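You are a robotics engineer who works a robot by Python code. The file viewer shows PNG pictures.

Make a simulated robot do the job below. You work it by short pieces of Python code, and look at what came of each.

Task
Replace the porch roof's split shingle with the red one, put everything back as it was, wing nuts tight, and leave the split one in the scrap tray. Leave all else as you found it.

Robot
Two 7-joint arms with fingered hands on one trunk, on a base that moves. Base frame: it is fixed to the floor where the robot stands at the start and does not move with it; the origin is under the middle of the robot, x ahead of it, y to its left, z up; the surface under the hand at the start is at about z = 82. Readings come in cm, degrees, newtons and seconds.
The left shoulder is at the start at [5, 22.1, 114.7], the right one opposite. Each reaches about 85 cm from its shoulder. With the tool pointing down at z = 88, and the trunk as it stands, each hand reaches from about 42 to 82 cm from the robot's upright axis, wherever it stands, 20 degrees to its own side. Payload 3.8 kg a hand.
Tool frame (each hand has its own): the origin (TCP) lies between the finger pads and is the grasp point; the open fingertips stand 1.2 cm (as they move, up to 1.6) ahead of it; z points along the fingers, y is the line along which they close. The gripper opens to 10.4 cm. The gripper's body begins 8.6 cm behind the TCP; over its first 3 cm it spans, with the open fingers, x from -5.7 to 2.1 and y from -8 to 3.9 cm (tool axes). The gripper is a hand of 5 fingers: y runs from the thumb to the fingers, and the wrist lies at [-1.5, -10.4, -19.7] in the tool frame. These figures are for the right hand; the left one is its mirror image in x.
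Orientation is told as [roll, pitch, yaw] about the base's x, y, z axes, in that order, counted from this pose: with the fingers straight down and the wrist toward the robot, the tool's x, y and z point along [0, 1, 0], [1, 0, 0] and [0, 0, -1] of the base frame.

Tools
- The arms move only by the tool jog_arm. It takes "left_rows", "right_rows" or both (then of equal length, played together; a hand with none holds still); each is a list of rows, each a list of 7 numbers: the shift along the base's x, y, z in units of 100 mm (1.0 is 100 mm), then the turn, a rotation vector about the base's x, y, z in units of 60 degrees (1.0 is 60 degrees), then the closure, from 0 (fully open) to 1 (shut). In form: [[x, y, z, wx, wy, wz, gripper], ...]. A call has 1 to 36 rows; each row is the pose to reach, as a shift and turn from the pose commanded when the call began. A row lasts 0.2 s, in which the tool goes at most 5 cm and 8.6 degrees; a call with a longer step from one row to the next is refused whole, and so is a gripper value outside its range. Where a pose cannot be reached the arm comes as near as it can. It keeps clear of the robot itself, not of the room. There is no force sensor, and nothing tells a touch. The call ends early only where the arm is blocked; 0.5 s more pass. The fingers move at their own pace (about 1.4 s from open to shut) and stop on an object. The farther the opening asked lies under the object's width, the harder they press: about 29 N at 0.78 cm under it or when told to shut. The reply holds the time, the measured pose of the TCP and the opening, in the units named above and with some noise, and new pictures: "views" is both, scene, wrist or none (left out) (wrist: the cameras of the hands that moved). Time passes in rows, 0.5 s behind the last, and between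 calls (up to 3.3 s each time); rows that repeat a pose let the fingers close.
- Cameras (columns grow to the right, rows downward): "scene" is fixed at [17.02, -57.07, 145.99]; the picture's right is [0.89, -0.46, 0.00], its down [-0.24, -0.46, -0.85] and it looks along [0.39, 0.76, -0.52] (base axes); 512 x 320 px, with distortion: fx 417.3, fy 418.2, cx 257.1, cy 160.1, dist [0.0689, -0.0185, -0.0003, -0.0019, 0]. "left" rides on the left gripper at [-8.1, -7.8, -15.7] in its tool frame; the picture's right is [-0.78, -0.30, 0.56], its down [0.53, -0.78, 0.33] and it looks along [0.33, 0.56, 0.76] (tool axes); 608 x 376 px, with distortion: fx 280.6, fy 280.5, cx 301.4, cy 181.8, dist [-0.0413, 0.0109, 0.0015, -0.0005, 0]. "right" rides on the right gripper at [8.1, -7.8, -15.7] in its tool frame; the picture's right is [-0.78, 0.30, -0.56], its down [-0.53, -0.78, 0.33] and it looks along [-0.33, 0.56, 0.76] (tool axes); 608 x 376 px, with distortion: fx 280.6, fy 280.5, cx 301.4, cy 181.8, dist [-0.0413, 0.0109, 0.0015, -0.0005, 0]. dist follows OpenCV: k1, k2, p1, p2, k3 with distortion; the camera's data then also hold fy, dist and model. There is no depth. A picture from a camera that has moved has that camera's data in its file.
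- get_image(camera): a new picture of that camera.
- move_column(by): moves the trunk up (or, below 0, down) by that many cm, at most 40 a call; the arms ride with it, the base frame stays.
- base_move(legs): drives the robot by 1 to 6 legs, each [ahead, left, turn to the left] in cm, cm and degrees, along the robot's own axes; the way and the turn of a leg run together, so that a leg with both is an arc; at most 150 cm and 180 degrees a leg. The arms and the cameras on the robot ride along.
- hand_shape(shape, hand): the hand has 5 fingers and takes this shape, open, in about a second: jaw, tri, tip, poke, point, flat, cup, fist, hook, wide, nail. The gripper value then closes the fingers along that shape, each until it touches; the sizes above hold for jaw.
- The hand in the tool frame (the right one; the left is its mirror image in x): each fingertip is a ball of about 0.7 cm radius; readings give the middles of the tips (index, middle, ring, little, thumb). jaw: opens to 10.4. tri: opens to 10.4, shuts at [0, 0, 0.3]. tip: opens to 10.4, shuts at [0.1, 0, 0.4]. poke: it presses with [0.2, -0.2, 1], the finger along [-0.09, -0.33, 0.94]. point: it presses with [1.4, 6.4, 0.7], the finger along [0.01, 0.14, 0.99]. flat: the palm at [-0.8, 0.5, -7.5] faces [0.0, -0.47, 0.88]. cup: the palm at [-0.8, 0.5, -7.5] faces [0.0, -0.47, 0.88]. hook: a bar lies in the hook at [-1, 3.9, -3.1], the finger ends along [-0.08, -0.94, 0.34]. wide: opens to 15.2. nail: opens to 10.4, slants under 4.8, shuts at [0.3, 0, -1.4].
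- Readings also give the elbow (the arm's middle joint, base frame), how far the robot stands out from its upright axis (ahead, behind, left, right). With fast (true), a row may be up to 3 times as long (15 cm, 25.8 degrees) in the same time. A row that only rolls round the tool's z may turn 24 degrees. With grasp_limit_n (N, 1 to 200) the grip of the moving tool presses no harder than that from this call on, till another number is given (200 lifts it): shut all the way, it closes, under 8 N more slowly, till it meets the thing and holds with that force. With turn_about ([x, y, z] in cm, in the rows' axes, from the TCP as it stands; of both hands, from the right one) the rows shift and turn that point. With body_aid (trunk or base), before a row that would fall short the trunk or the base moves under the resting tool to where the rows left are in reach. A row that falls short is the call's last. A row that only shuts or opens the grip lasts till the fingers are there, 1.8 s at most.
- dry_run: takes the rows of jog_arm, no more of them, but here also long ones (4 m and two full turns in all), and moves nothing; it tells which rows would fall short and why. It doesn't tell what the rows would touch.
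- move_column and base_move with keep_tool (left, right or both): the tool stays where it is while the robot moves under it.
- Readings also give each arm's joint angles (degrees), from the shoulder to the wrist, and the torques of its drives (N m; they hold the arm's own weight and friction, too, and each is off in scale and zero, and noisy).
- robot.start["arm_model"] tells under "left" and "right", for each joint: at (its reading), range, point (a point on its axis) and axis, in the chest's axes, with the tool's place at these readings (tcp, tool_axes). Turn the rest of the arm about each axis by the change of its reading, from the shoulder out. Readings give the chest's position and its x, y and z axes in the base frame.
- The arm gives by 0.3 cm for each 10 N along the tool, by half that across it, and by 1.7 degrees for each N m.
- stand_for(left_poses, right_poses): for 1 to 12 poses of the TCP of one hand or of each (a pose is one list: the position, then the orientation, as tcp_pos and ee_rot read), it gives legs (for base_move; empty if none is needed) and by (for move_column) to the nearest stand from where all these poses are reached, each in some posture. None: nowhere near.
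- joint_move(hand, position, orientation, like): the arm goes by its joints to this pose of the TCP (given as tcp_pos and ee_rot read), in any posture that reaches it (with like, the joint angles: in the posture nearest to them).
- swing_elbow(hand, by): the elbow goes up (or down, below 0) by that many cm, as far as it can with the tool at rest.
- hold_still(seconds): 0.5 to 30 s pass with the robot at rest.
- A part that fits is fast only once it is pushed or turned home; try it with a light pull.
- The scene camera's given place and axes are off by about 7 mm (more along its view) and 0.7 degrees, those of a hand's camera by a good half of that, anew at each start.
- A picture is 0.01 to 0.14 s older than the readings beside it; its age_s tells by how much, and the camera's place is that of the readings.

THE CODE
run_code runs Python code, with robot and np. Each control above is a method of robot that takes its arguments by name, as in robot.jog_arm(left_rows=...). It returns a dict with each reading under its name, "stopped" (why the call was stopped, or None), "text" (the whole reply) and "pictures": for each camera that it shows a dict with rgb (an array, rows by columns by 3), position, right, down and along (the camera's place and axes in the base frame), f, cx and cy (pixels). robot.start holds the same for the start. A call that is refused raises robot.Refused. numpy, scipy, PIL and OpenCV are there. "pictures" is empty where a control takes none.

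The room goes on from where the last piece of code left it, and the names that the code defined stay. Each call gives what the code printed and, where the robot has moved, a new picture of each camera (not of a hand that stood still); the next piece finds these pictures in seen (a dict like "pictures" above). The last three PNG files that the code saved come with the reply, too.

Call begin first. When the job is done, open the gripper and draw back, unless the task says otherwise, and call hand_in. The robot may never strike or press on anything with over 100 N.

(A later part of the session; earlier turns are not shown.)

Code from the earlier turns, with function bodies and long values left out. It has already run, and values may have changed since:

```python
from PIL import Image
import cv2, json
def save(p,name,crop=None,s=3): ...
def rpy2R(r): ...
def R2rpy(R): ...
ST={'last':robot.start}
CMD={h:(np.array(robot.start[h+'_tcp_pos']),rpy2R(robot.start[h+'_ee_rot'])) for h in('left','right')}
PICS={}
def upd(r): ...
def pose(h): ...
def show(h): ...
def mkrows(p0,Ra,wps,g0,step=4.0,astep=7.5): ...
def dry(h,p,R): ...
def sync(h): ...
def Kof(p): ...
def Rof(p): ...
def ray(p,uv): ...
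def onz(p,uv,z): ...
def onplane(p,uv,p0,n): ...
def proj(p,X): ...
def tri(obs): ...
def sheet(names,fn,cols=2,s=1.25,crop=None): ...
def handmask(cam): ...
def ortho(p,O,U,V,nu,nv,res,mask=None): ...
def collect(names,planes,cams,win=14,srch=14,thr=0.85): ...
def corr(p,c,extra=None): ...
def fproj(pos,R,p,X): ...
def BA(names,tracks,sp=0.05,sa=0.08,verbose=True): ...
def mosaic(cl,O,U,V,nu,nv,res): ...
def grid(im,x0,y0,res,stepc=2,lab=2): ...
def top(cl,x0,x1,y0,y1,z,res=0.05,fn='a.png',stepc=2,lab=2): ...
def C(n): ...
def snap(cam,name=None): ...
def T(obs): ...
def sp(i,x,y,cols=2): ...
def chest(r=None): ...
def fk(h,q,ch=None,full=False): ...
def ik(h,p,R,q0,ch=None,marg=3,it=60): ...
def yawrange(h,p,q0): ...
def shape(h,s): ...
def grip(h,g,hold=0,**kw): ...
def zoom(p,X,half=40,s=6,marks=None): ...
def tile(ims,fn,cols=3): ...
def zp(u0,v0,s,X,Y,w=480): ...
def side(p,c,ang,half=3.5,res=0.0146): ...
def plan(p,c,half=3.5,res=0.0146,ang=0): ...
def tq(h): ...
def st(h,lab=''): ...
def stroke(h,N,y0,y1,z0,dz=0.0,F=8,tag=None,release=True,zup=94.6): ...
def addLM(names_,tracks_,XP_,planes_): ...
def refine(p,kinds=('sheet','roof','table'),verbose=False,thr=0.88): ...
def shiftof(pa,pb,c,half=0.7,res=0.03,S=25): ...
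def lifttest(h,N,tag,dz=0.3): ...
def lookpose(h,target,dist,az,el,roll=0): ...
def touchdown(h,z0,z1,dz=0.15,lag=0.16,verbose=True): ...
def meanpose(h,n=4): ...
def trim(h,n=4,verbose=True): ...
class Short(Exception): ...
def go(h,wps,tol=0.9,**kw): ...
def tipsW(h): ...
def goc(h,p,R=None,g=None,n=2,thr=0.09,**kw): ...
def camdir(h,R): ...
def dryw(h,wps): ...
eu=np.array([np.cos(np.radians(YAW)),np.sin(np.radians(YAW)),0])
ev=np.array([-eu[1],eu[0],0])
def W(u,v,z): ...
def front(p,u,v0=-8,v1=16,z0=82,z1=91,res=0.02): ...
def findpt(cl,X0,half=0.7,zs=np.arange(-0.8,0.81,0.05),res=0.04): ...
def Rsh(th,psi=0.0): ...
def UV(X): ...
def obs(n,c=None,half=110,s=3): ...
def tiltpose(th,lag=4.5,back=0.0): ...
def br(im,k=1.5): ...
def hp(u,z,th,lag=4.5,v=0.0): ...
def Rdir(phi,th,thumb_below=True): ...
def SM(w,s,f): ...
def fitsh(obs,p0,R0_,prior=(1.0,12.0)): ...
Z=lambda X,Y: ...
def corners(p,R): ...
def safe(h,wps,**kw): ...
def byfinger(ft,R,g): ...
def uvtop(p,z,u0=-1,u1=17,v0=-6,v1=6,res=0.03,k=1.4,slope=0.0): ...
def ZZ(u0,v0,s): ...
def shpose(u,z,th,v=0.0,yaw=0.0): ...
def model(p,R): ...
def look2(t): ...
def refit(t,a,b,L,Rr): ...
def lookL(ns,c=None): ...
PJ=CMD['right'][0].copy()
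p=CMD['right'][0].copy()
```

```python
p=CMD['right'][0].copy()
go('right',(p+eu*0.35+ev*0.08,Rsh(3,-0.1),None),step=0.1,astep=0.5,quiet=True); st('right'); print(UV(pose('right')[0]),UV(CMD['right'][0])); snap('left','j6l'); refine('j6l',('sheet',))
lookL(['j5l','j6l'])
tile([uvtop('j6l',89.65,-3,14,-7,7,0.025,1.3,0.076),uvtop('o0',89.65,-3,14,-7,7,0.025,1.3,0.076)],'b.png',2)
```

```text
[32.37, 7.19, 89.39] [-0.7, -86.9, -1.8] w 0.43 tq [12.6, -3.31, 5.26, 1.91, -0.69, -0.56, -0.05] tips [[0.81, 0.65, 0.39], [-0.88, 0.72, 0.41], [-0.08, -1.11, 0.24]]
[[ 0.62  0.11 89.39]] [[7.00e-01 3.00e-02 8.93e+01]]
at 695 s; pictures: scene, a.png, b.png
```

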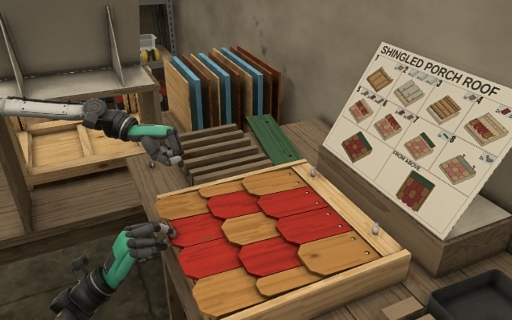

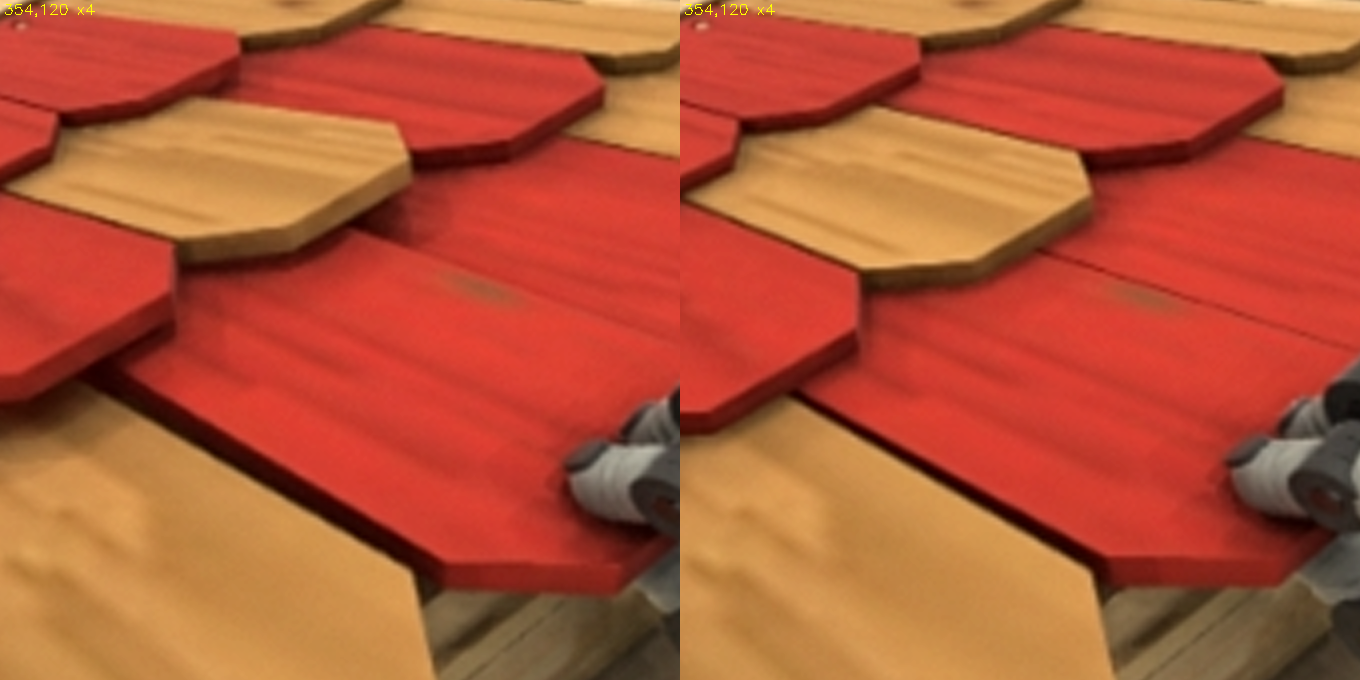

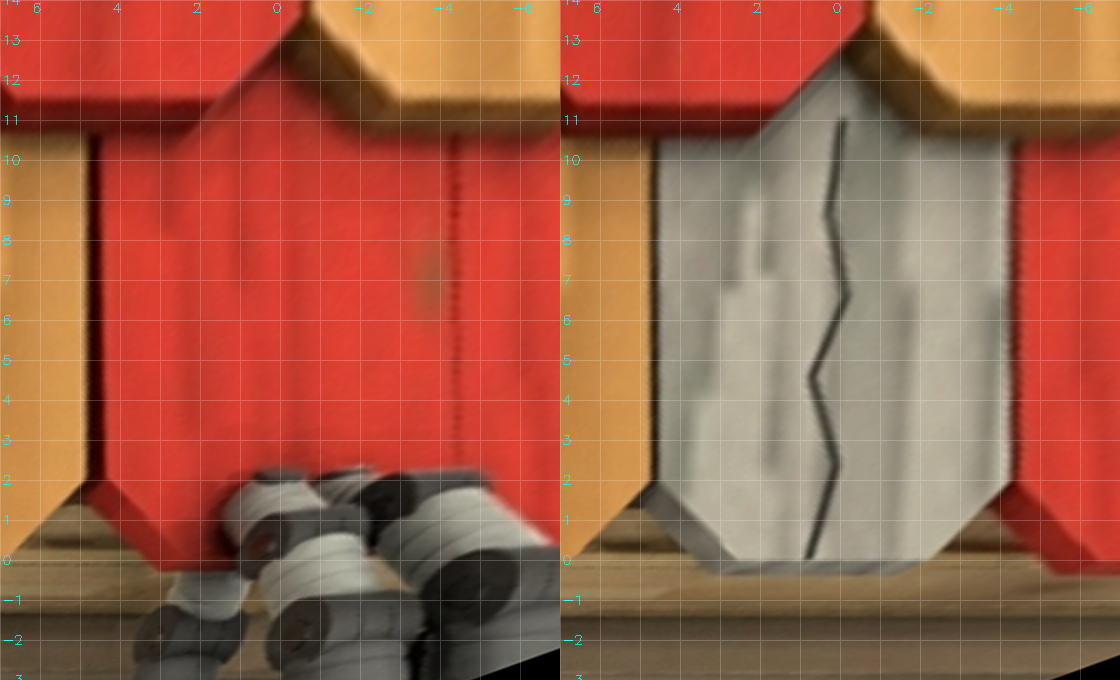

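```python
p=CMD['right'][0].copy()
go('right',(p-eu*0.1+ev*0.05,Rsh(4.4,0),None),quiet=True)
grip('right',0.8,hold=1)
go('right',(W(-3,0,89.5),None,None),step=0.8,quiet=True); snap('left','j7l'); snap('right','j7r'); refine('j7l',('sheet',)); refine('j7r',('sheet',))
safe('right',[(W(-6,0,93),Rsh(10,5),None),([28,2,100],Rsh(25,8),None),([36,-4,107],Rsh(52,8),None),([38,0,108],rpy2R([15,-5,10]),None)],quiet=True,hold=1); snap('right','j8r'); refine('j8r',('sheet',),True)
lookL(['o0','j7l'],W(9,0,89.5))
Image.fromarray(np.vstack([front(n,0,z0=86) for n in['p0','j7r']])).save('b.png')
tile([uvtop('j7l',89.65,-2,26,-12,14,0.035,1.2,0.03),uvtop('o0',89.65,-2,26,-12,14,0.035,1.2,0.03)],'c.png',2)
```

```text
j8r n 91 corr [-0.04  0.03  0.02 -0.05  0.    0.14] res 0.0567997406960572
at 702 s; pictures: scene, right, a.png, b.png, c.png
```

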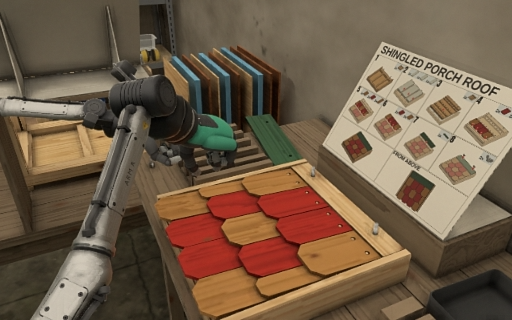

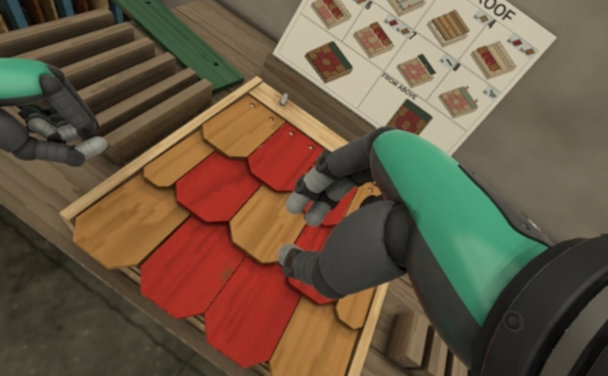

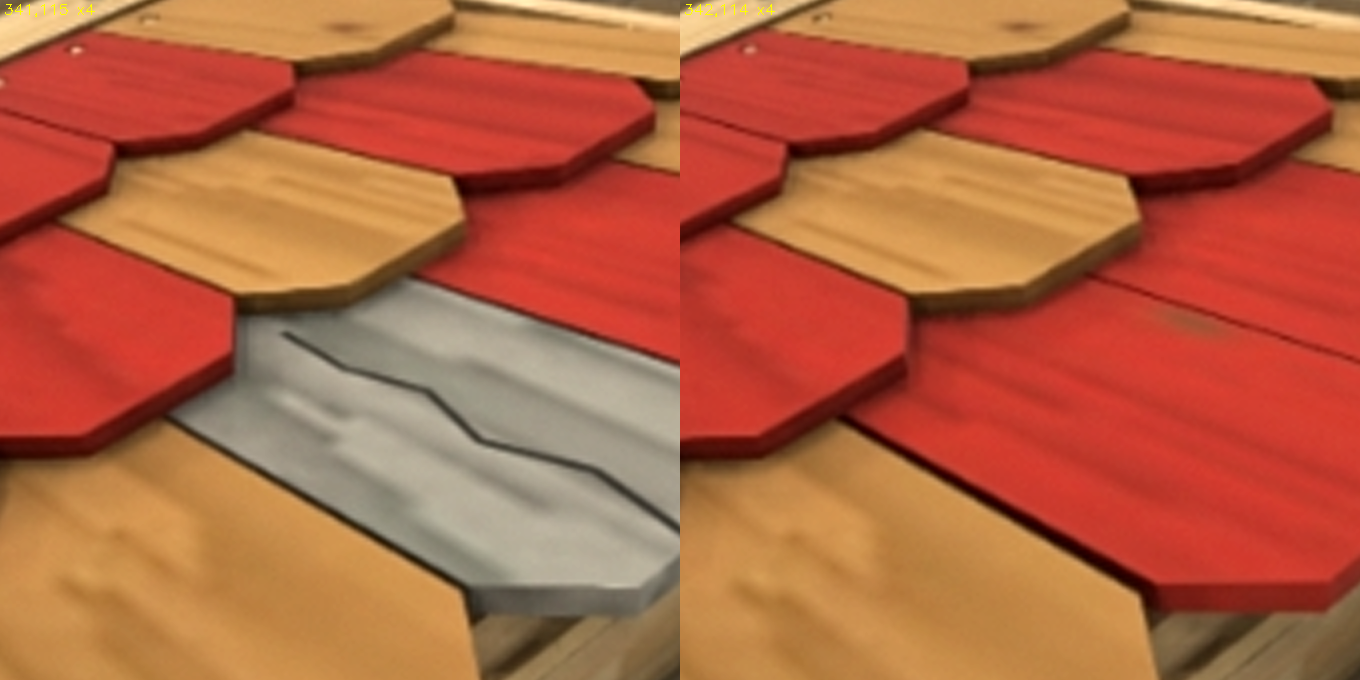

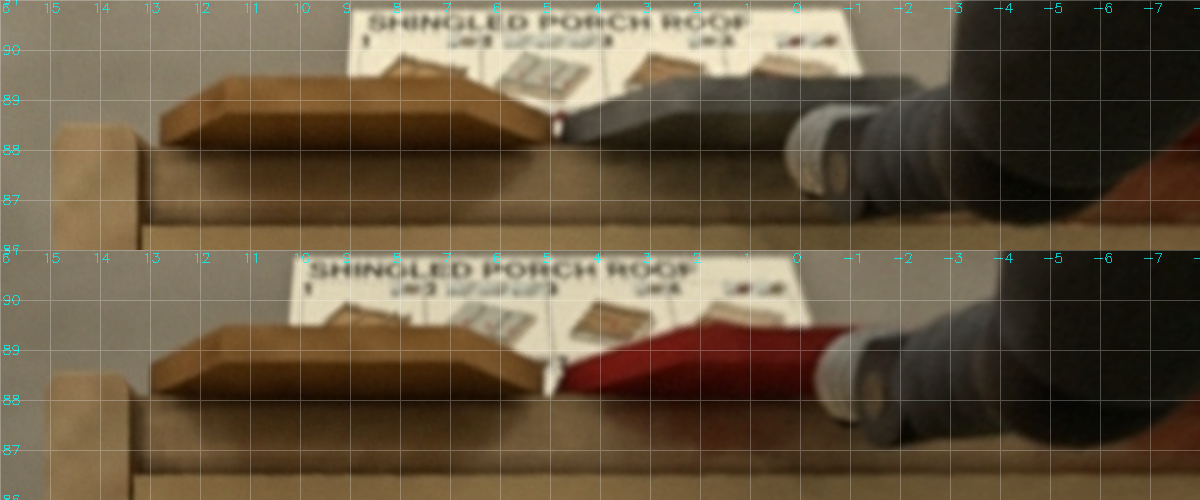

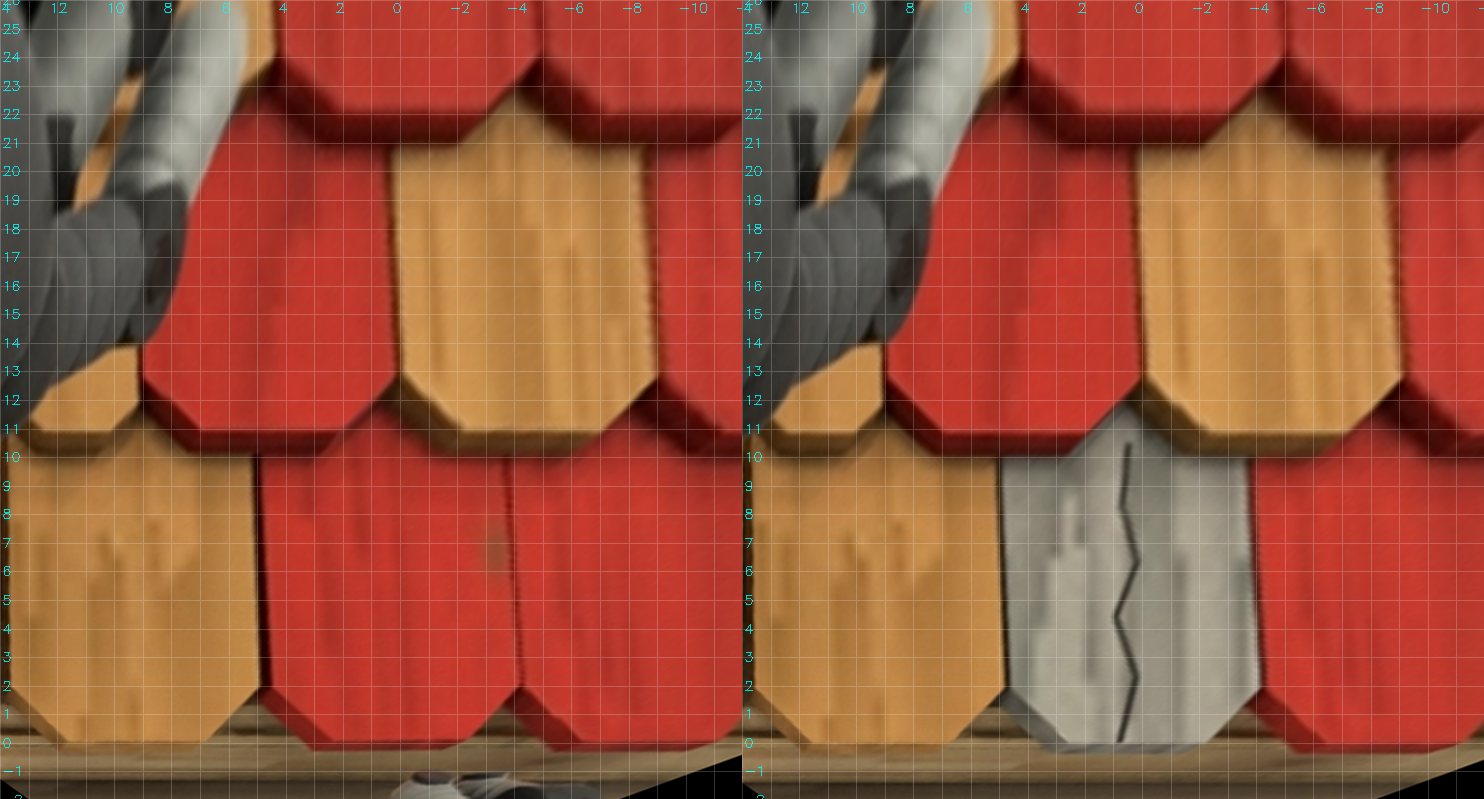

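```python
import inspect
show('left'); show('right')
```

```text
left t 702.5 [38.97, 21.17, 95.19] [-29.6, -27.3, -17.5] w 0.0 q [70.4, 62.6, -71.9, 86.9, 131.2, -22.9, -29.7] elb [-4.85, 46.82, 109.73]
right t 702.5 [38.05, 0.02, 107.98] [15.1, -4.9, 10.1] w 2.12 q [83.0, 21.9, -53.6, 85.3, 53.2, -78.5, 46.0] elb [8.32, -30.92, 111.01]
at 702 s; pictures: none, as the robot has not moved
```

```python
sync('left');sync('right')
safe('left',[([36,22,104],None,None),([30,26,108],rpy2R([0,-10,0]),None)])
safe('right',[([30,-24,108],rpy2R([0,-10,0]),None)])
shape('left','jaw')
snap('scene','sc10');snap('left','w0l');snap('right','w0r')
show('left');show('right')
```

```text
left t 704.7 [29.89, 25.93, 107.99] [0.0, -10.1, 0.4] w 0.0 q [106.3, 71.5, -84.4, 117.5, 64.4, -69.3, 50.5] elb [-7.78, 49.06, 118.87]
   err [-0.11 -0.07 -0.01] [ 0.  -0.1  0.4]
right t 706.7 [29.99, -23.93, 108.0] [-0.2, -10.1, 0.0] w 2.12 q [71.4, 62.0, -44.3, 118.4, 54.5, -83.2, 45.5] elb [-4.57, -46.64, 111.37]
   err [-0.01  0.07  0.  ] [-0.2 -0.1 -0. ]
left t 707.6 [29.93, 25.9, 108.03] [-0.1, -10.0, 0.2] w 9.26 q [106.5, 71.4, -84.2, 117.4, 64.7, -69.5, 50.2] elb [-7.65, 48.9, 118.57]
right t 707.6 [30.12, -23.92, 108.03] [-0.3, -10.1, 0.0] w 2.12 q [71.6, 61.8, -44.4, 118.2, 54.5, -83.4, 45.4] elb [-4.23, -46.93, 111.36]
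at 708 s; pictures: scene, right, left
```

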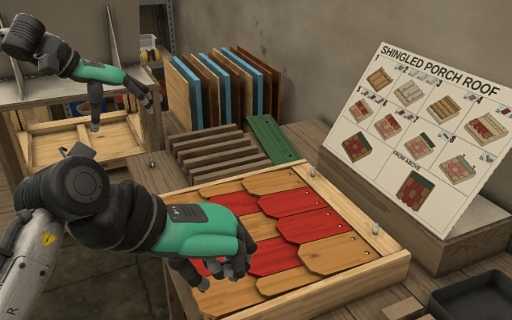

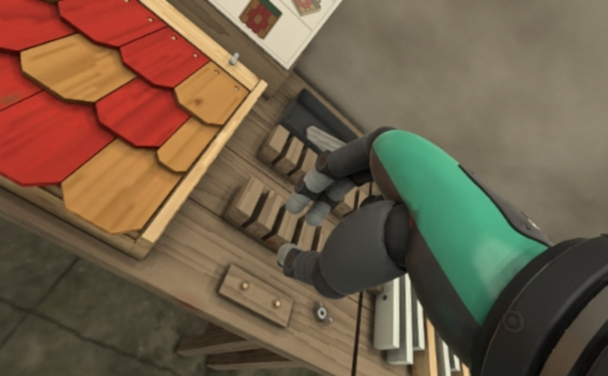

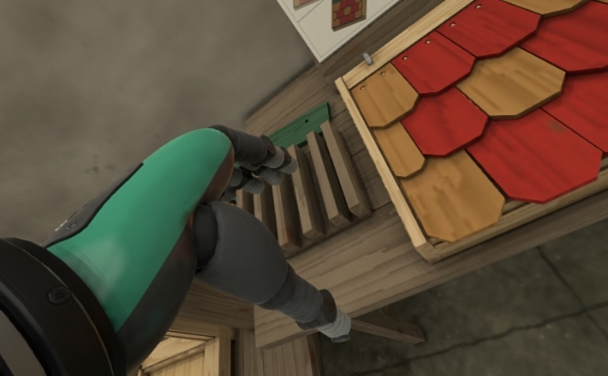

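```python
ims=[]
for n in ['c2','c3','c4','c5','c6','c7','c8','c9']:
    p=PICS[n]; im=cv2.resize(p['rgb'],(608,376)).copy(); cv2.putText(im,n+' '+p['cam']+str(np.round(p['position'],1)),(5,20),0,0.6,(255,255,0),2); ims.append(im)
tile(ims,'a.png',cols=2)
print(ST['last']['left_fingertips'])
print(ST['last']['text'][:3000])
```

```text
[[-0.69, 5.53, 0.39], [1.12, 5.02, 0.47], [2.76, 5.19, 0.22], [4.31, 4.7, -1.5], [-0.24, -5.51, 0.3]]
time: 707.6
left_tcp_pos: [29.93, 25.9, 108.03]
left_ee_rot: [-0.1, -10.0, 0.2]
left_grip_width: 9.26
left_shape: jaw
left_fingertips: [[-0.69, 5.53, 0.39], [1.12, 5.02, 0.47], [2.76, 5.19, 0.22], [4.31, 4.7, -1.5], [-0.24, -5.51, 0.3]]
left_joint angles: [106.5, 71.4, -84.2, 117.4, 64.7, -69.5, 50.2]
left_joint torques: [11.56, -0.73, 7.71, -0.35, -0.77, 0.56, -0.08]
left_elbow: [-7.65, 48.9, 118.57]
right_tcp_pos: [30.12, -23.92, 108.03]
right_ee_rot: [-0.3, -10.1, 0.0]
right_grip_width: 2.12
right_shape: tri
right_fingertips: [[0.94, 1.7, 0.42], [-0.82, 1.88, 0.37], [-2.57, -0.7, -5.52], [-3.61, -0.79, -6.15], [-0.12, -1.81, 0.24]]
right_joint angles: [71.6, 61.8, -44.4, 118.2, 54.5, -83.4, 45.4]
right_joint torques: [10.74, 2.54, 7.6, 0.1, -0.53, 0.62, 0.0]
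right_elbow: [-4.23, -46.93, 111.36]
trunk travel left (down, up): [-24.1, 21.5]
robot x, y, heading: [-24.22, -0.18, 0.1]
stands out: [60.7, 36.0, 55.7, 54.7]
chest position: [-23.42, -0.09, 116.77]
chest axes: [[0.9923, 0.0022, -0.1237], [-0.0023, 1.0, 0.0], [0.1236, 0.0002, 0.9923]]
at 708 s; pictures: a.png
```

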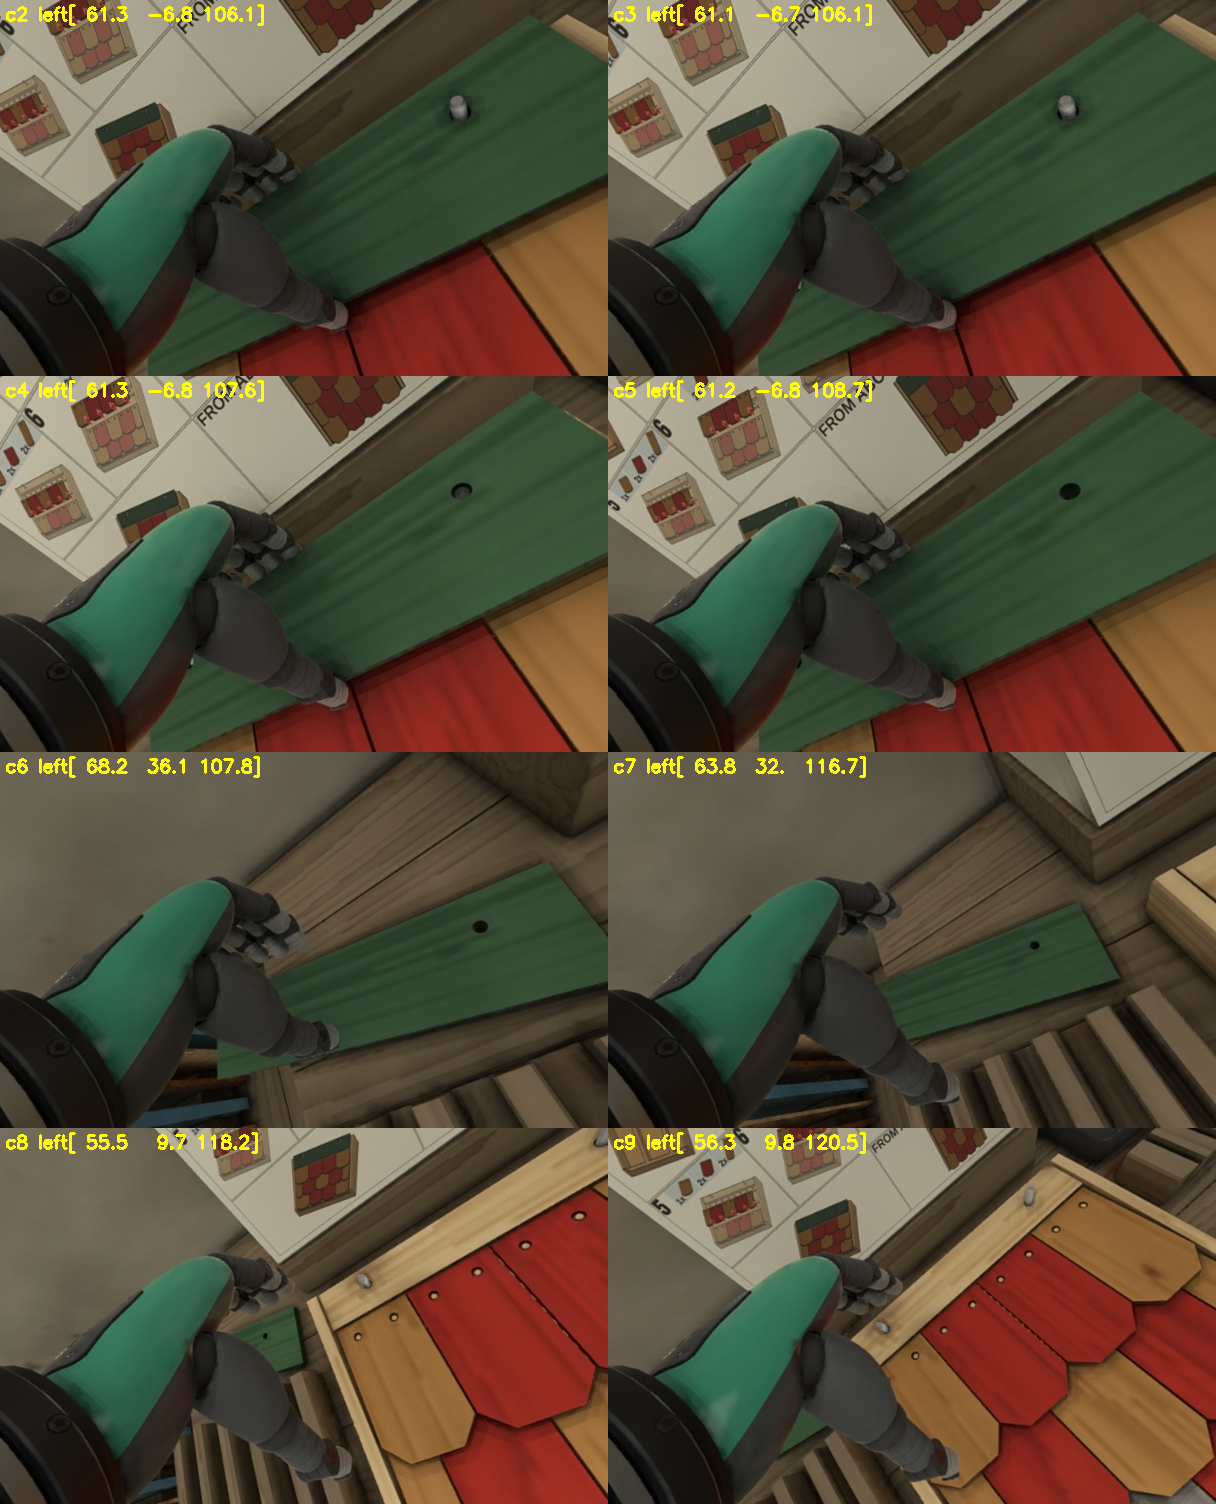

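```python
ims=[]
for n in ['h_wide_0','h_wide_0.6','h_jaw_0','h_tri_0','h_tip_0','h_nail_0']:
    p=PICS[n]; im=cv2.resize(p['rgb'],(608,376)).copy(); cv2.putText(im,n+' '+p['cam']+str(np.round(p['position'],1)),(5,20),0,0.6,(255,255,0),2); ims.append(im)
tile(ims,'a.png',cols=2)
r=robot.stand_for(left_poses=[[77.3,43.7,83.3,0,0,-12],[76,44,94,0,0,-12],[69.1,1.2,94,0,0,-2.3],[69.1,1.2,90,0,0,-2.3]])
print(r['text'])
```

```text
legs: [[37.5, 7.5, 0.0]]
by: -10.0
at 708 s; pictures: scene, left, a.png
```

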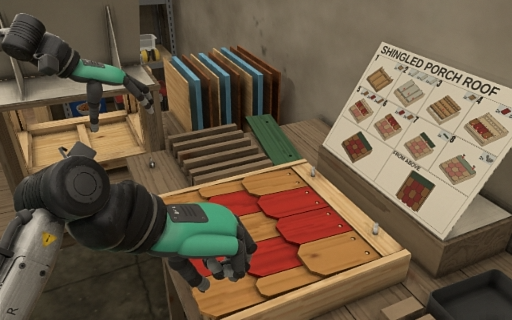

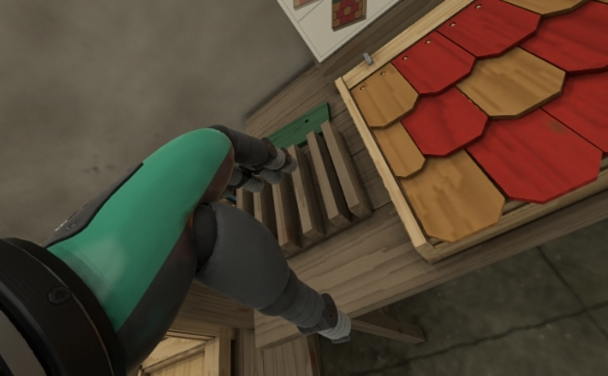

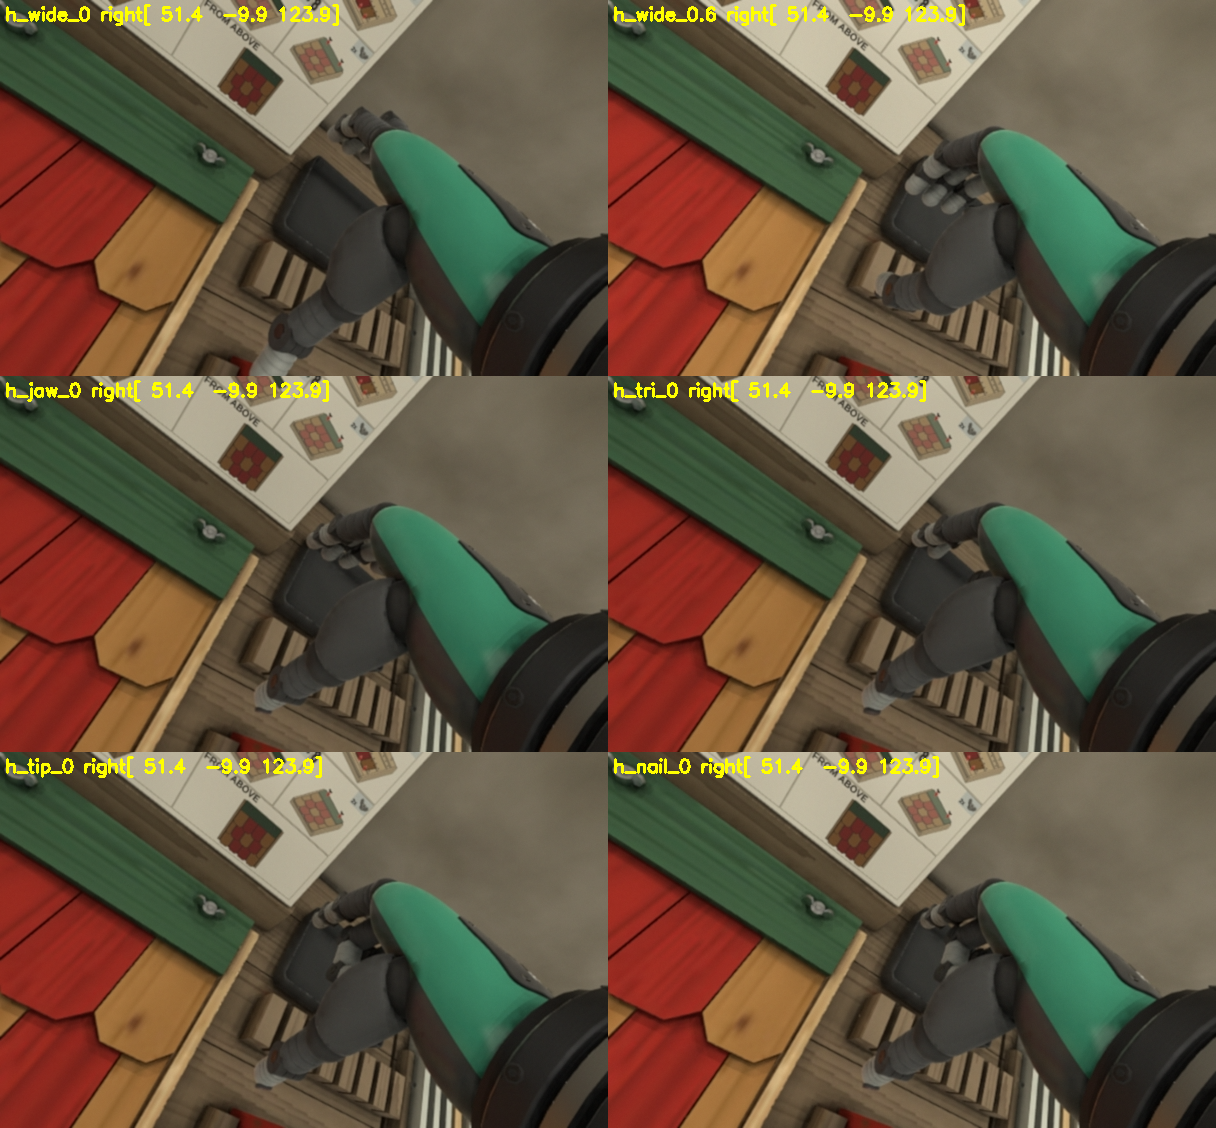

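```python
safe('left',[([32,16,104],rpy2R([0,0,0]),None)])
for az,el,ro in [(-90,0,0),(-100,5,0),(-110,5,0),(-90,10,-20),(-90,10,20)]:
    p,R=lookpose('right',[32,16,105],27,az,el,ro); print(az,el,ro,p.round(1),np.round(R2rpy(R),1),dryw('right',[(p,R,None)])[:150])
```

```text
left t 709.3 [31.91, 15.95, 104.09] [0.1, 0.1, 0.3] w 10.2 q [103.1, 50.5, -86.0, 106.5, 65.3, -77.0, 58.3] elb [0.72, 42.84, 119.24]
   err [-0.09 -0.05  0.09] [0.1 0.1 0.3]
-90 0 0 [ 39.9   6.3 101.5] [ 58.1 -51.   36.9] every row is in reach
-100 5 0 [ 38.1   4.8 102.4] [ 52.1 -47.8  31.5] every row is in reach
-110 5 0 [ 36.    3.9 102.4] [ 52.1 -47.8  21.5] every row is in reach
-90 10 -20 [ 40.6   6.3 106.1] [ 21.2 -55.4  68.6] every row is in reach
-90 10 20 [ 38.2   5.4 100.8] [ 62.2 -28.9  32.4] every row is in reach
at 709 s; pictures: scene, left
```

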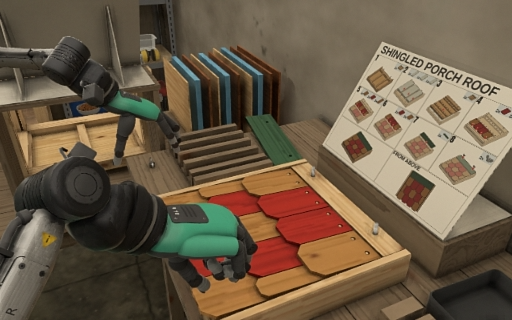

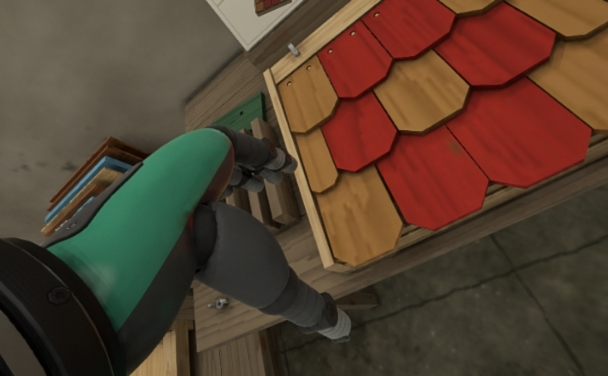

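```python
shape('right','fist')
p,R=lookpose('right',[32,16,105],30,-90,0,0)
safe('right',[(p+[0,-8,3],R,None),(p,R,None)])
ims=[]
for s,g in [('wide',0.395),('jaw',0.115),('tri',0.115),('nail',0.115)]:
    shape('left',s); grip('left',g,hold=4,grasp_limit_n=200)
    print(s,ST['last']['left_grip_width'],ST['last']['left_fingertips'])
    snap('right','hs_'+s)
    im=side('hs_'+s,pose('left')[0]+[0,0,4],0,half=8,res=0.025); cv2.putText(im,s,(5,25),0,0.9,(255,255,0),2); ims.append(im)
tile(ims,'a.png',cols=2)
```

```text
right t 714.7 [39.92, 3.23, 101.4] [58.2, -51.3, 36.9] w 0.0 q [67.4, 3.2, -24.4, 27.4, 126.3, -73.9, -65.3] elb [7.54, -22.64, 104.46]
   err [ 0.   -0.03 -0.1 ] [ 0.3 -0.2  0.1]
wide 9.08 [[-0.58, 5.36, 0.43], [1.01, 5.28, 0.48], [2.85, 5.39, 0.02], [4.22, 4.89, -1.52], [-0.02, -5.38, 0.3]]
jaw 9.44 [[-0.7, 4.97, 0.63], [1.06, 5.27, 0.46], [2.67, 5.47, 0.07], [4.3, 5.25, -1.62], [-0.02, -5.38, 0.28]]
tri 9.16 [[-0.89, 5.21, 0.44], [0.92, 5.37, 0.4], [2.56, -0.66, -5.48], [3.73, -0.87, -6.22], [-0.02, -5.39, 0.3]]
nail 9.07 [[0.04, 5.44, 0.4], [0.89, -0.33, -4.72], [2.49, -0.77, -5.6], [3.6, -0.73, -6.17], [-0.01, -5.46, 0.31]]
at 725 s; pictures: scene, right, left, a.png
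```

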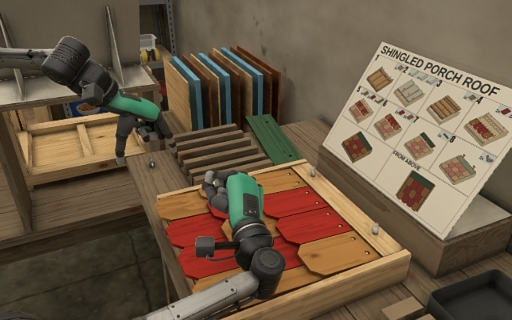

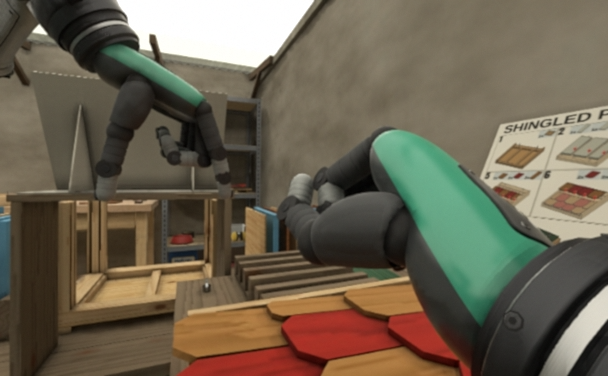

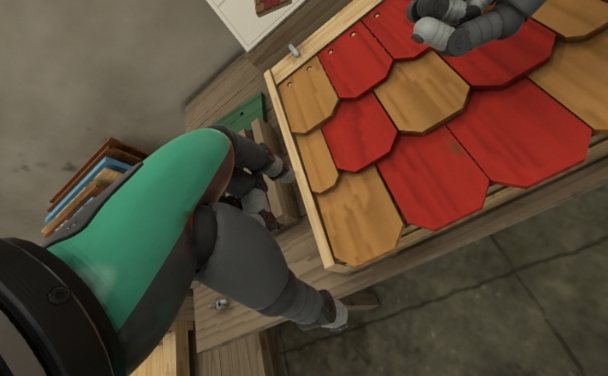

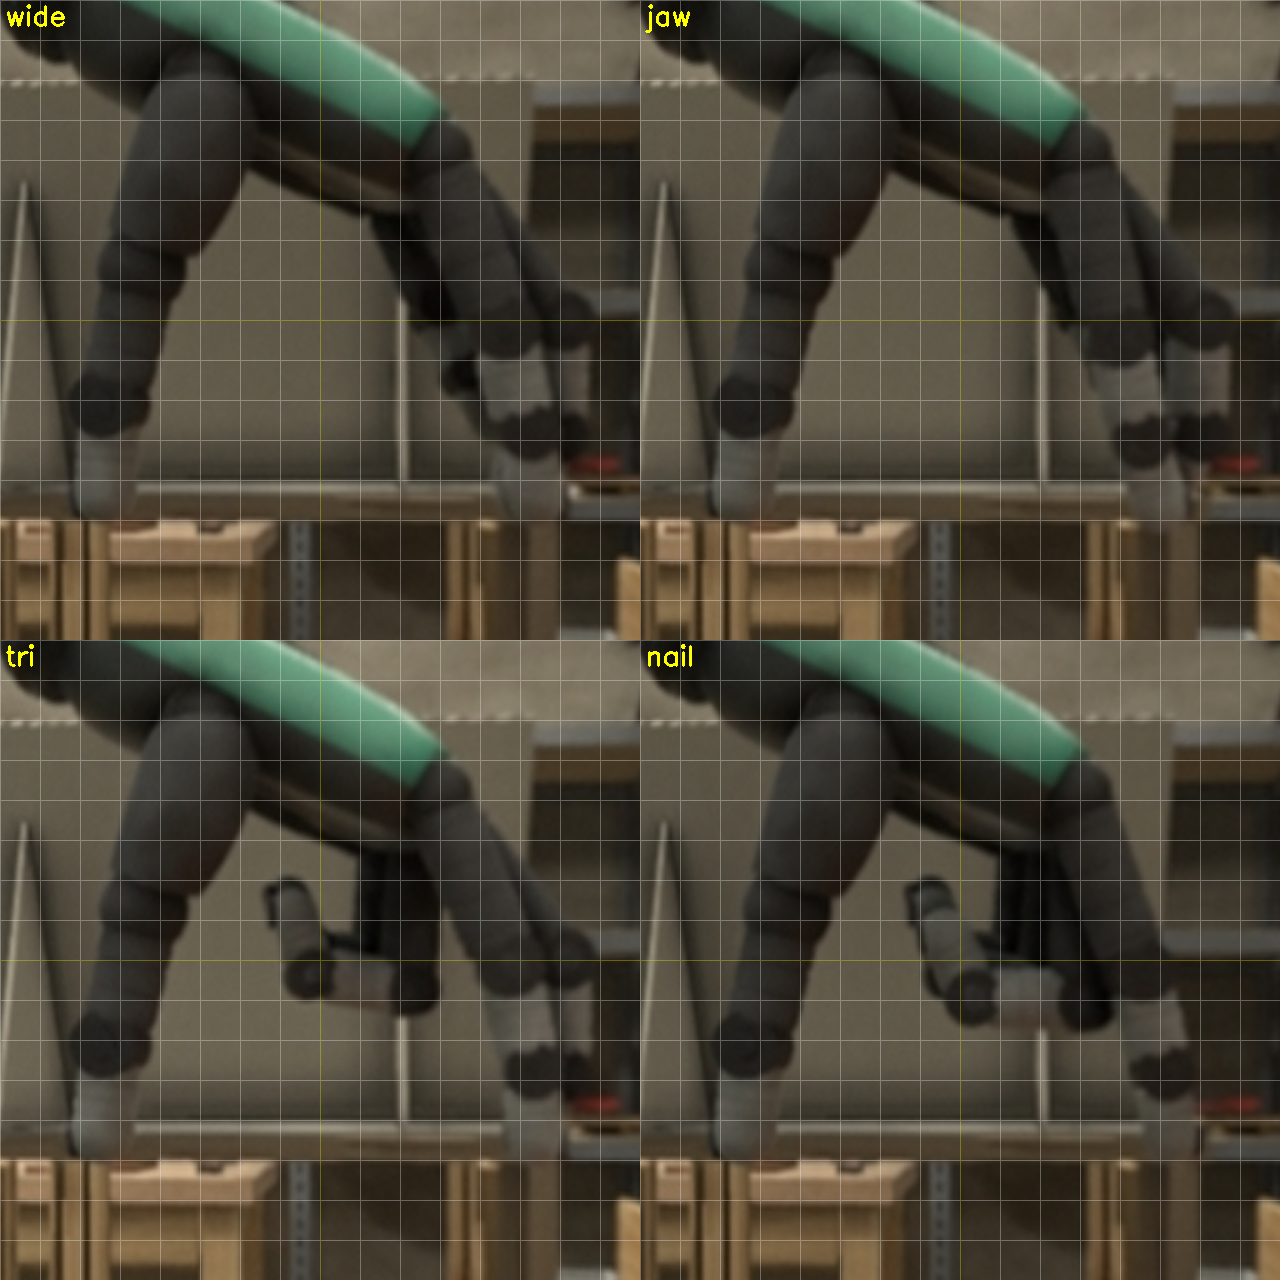

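```python
p,R=CMD['right']
safe('right',[(p+[0,-12,5],None,None),([28,-24,108],rpy2R([0,-10,0]),None)])
shape('left','tri')
safe('left',[([28,22,108],rpy2R([0,0,0]),None)])
r=upd(robot.base_move(legs=[[25,9,0]])); print(r['robot x, y, heading'],r['stopped'])
x,y,hd=r['robot x, y, heading']
r=upd(robot.base_move(legs=[[9.5-x,10-y,-hd]])); print(r['robot x, y, heading'],r['stopped'])
sync('left');sync('right');show('left');show('right')
for P in [[77.3,43.7,83.3],[76,44,94]]:
    print(dry('left',np.array(P),rpy2R([0,0,-12]))[:500])
print(dry('left',np.array([69.1,1.2,90]),rpy2R([0,0,-2.3]))[:500])
```

```text
right t 728.6 [28.1, -24.01, 107.95] [0.1, -10.2, -0.1] w 0.0 q [70.9, 65.4, -44.3, 122.4, 56.0, -82.8, 47.9] elb [-6.08, -47.7, 112.06]
   err [ 0.1  -0.01 -0.05] [ 0.1 -0.2 -0.1]
left t 730.7 [27.93, 21.9, 108.08] [-0.2, -0.2, 0.2] w 9.77 q [109.4, 63.4, -84.5, 114.3, 72.8, -79.4, 52.0] elb [-4.38, 47.12, 119.97]
   err [-0.07 -0.1   0.08] [-0.2 -0.2  0.2]
[0.71, 9.08, 0.4] None
[9.55, 9.76, -0.2] None
left t 735.0 [61.5, 31.41, 108.22] [-0.1, -0.3, -0.2] w 9.77 q [109.4, 63.3, -84.5, 114.3, 72.9, -79.5, 52.1] elb [29.84, 56.47, 119.99]
right t 735.0 [61.29, -14.36, 108.21] [0.1, -10.3, -0.3] w 0.0 q [72.5, 65.8, -45.8, 122.4, 56.7, -82.5, 48.1] elb [27.28, -38.06, 112.52]
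every row is in reach
left fingertips at the last pose, as now bent (base frame): [[82.9, 41.6, 82.8], [83.5, 43.3, 82.8], [77.4, 46.2, 88.8], [77.6, 47.3, 89.4], [71.8, 44.9, 83.0]]
every row is in reach
left fingertips at the last pose, as now bent (base frame): [[81.6, 41.9, 93.5], [82.2, 43.6, 93.5], [76.1, 46.5, 99.5], [76.3, 47.6, 100.1], [70.5, 45.2, 93.7]]
every row is in reach
left fingertips at the last pose, as now bent (base frame): [[74.9, 0.0, 89.5], [75.3, 1.8, 89.5], [68.8, 3.7, 95.5], [68.7, 4.8, 96.1], [63.5, 1.4, 89.7]]
at 735 s; pictures: scene, right, left
```

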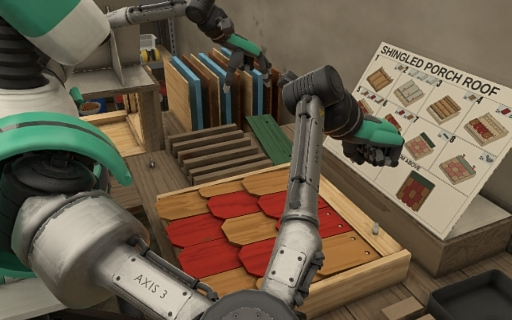

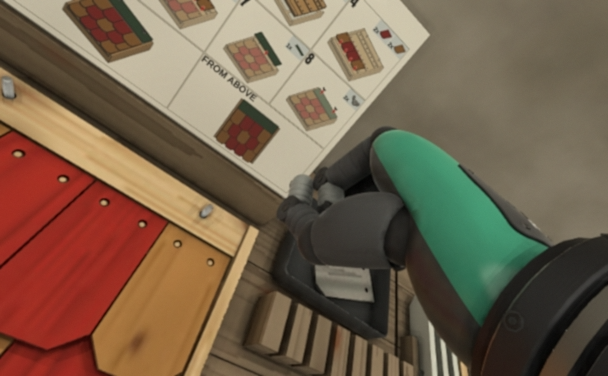

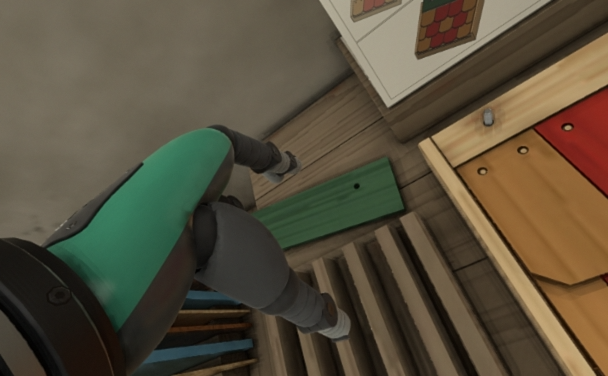

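```python
snap('left','w1l');snap('right','w1r');refine('w1l',verbose=True);refine('w1r',verbose=True)
safe('left',[([70,52,108],rpy2R([0,0,25]),None)]); snap('left','w2l')
safe('left',[([77,45,96],rpy2R([0,0,-12]),None)]); snap('left','w3l')
for n in['w2l','w3l']: refine(n,verbose=True)
ims=[top(C(n),64,92,20,66,83.35,res=0.05,fn=None) for n in ['w1l','w2l','w3l']]
tile(ims,'a.png',cols=1)
```

```text
w1l n 8 corr [-0.12  0.05  0.18  0.02  0.03  0.08] res 0.19702370435901173
w1r n 70 corr [ 0.02  0.05  0.14 -0.01  0.   -0.07] res 0.09208776066394364
left t 739.5 [70.4, 51.84, 107.92] [0.1, 0.2, 24.8] w 9.77 q [107.0, 64.2, -84.8, 83.1, 67.2, -77.8, 43.9] elb [29.4, 56.81, 119.32]
   err [ 0.4  -0.16 -0.08] [ 0.   0.2 -0.2]
left t 741.3 [77.19, 44.97, 95.87] [0.1, 0.2, -12.0] w 9.77 q [94.6, 52.0, -86.0, 64.9, 86.8, -54.2, 1.3] elb [35.02, 53.04, 115.19]
   err [ 0.19 -0.03 -0.13] [ 0.1  0.2 -0. ]
few landmarks 0
few landmarks 0
at 741 s; pictures: scene, left, a.png
```

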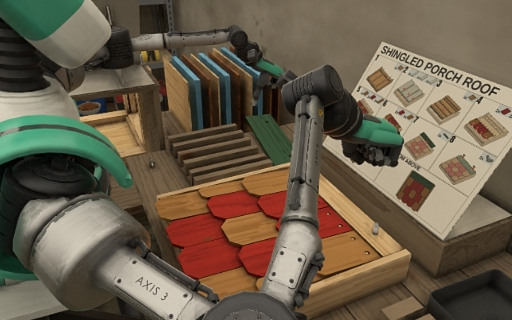

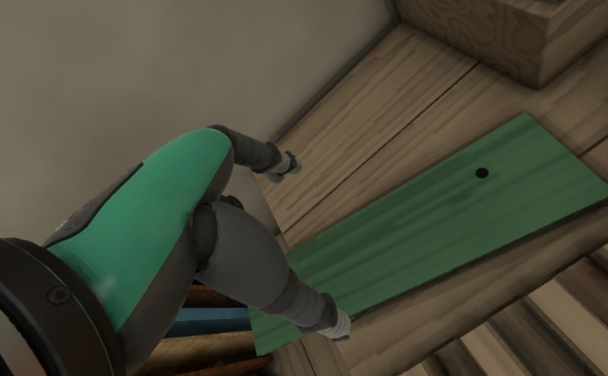

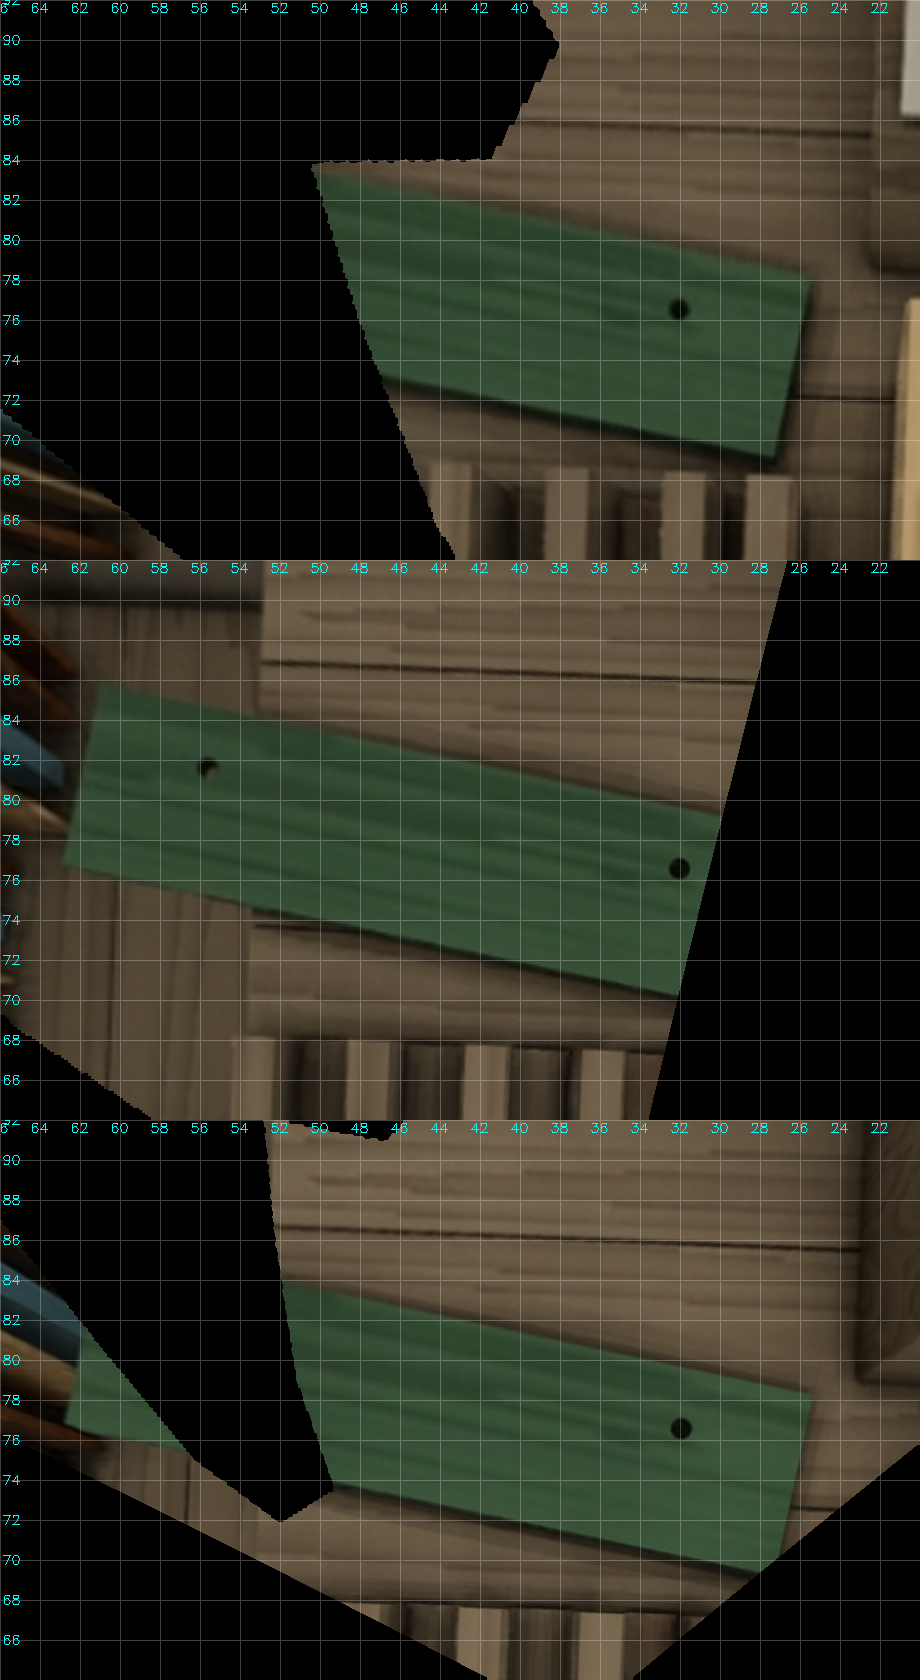

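```python
CC=np.array([77.5,44.1,83.35]); RC=rpy2R([0,0,-12])
print(ST['last']['left_fingertips'])
grip('left',0.15,hold=2); print(ST['last']['left_grip_width'],ST['last']['left_fingertips'])
grip('left',0.0,hold=4); print(ST['last']['left_grip_width'],ST['last']['left_fingertips'])
safe('left',[([77.5,44.1,87],RC,None),([77.5,44.1,85],RC,None)],step=2)
goc('left',np.array([77.5,44.1,85]),RC); st('left'); snap('left','w4l')
tp=tipsW('left'); print(((tp-CC)@RC).round(2))
```

```text
[[-0.94, 5.53, 0.37], [0.95, 5.84, 0.41], [2.49, -0.77, -5.6], [3.6, -0.73, -6.17], [0.0, -5.98, 0.23]]
8.82 [[-0.85, 5.09, 0.38], [0.85, 5.05, 0.39], [2.49, -0.77, -5.6], [3.6, -0.73, -6.17], [0.02, -5.25, 0.27]]
9.84 [[-0.95, 5.89, 0.25], [0.87, 5.91, 0.47], [2.49, -0.77, -5.6], [3.6, -0.73, -6.17], [0.05, -5.86, 0.19]]
left t 752.1 [77.78, 44.04, 84.81] [0.0, 0.1, -12.1] w 9.84 q [82.4, 46.9, -86.0, 57.9, 85.6, -42.1, -0.9] elb [35.76, 51.19, 110.92]
   err [ 0.28 -0.06 -0.19] [ 0.   0.1 -0.1]
 [77.55, 44.05, 84.97] [0.0, 0.0, -12.1] w 9.84 tq [16.59, 2.96, 6.56, 0.65, 0.0, 0.67, -0.11] tips [[-0.94, 5.76, 0.33], [0.87, 5.91, 0.47], [0.05, -5.86, 0.19]]
[[-0.99  5.82 -1.29]
 [ 0.82  5.97 -1.15]
 [ 2.45 -0.71 -7.22]
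 [ 3.56 -0.66 -7.79]
 [ 0.02 -5.8  -1.43]]
at 753 s; pictures: scene, left
```

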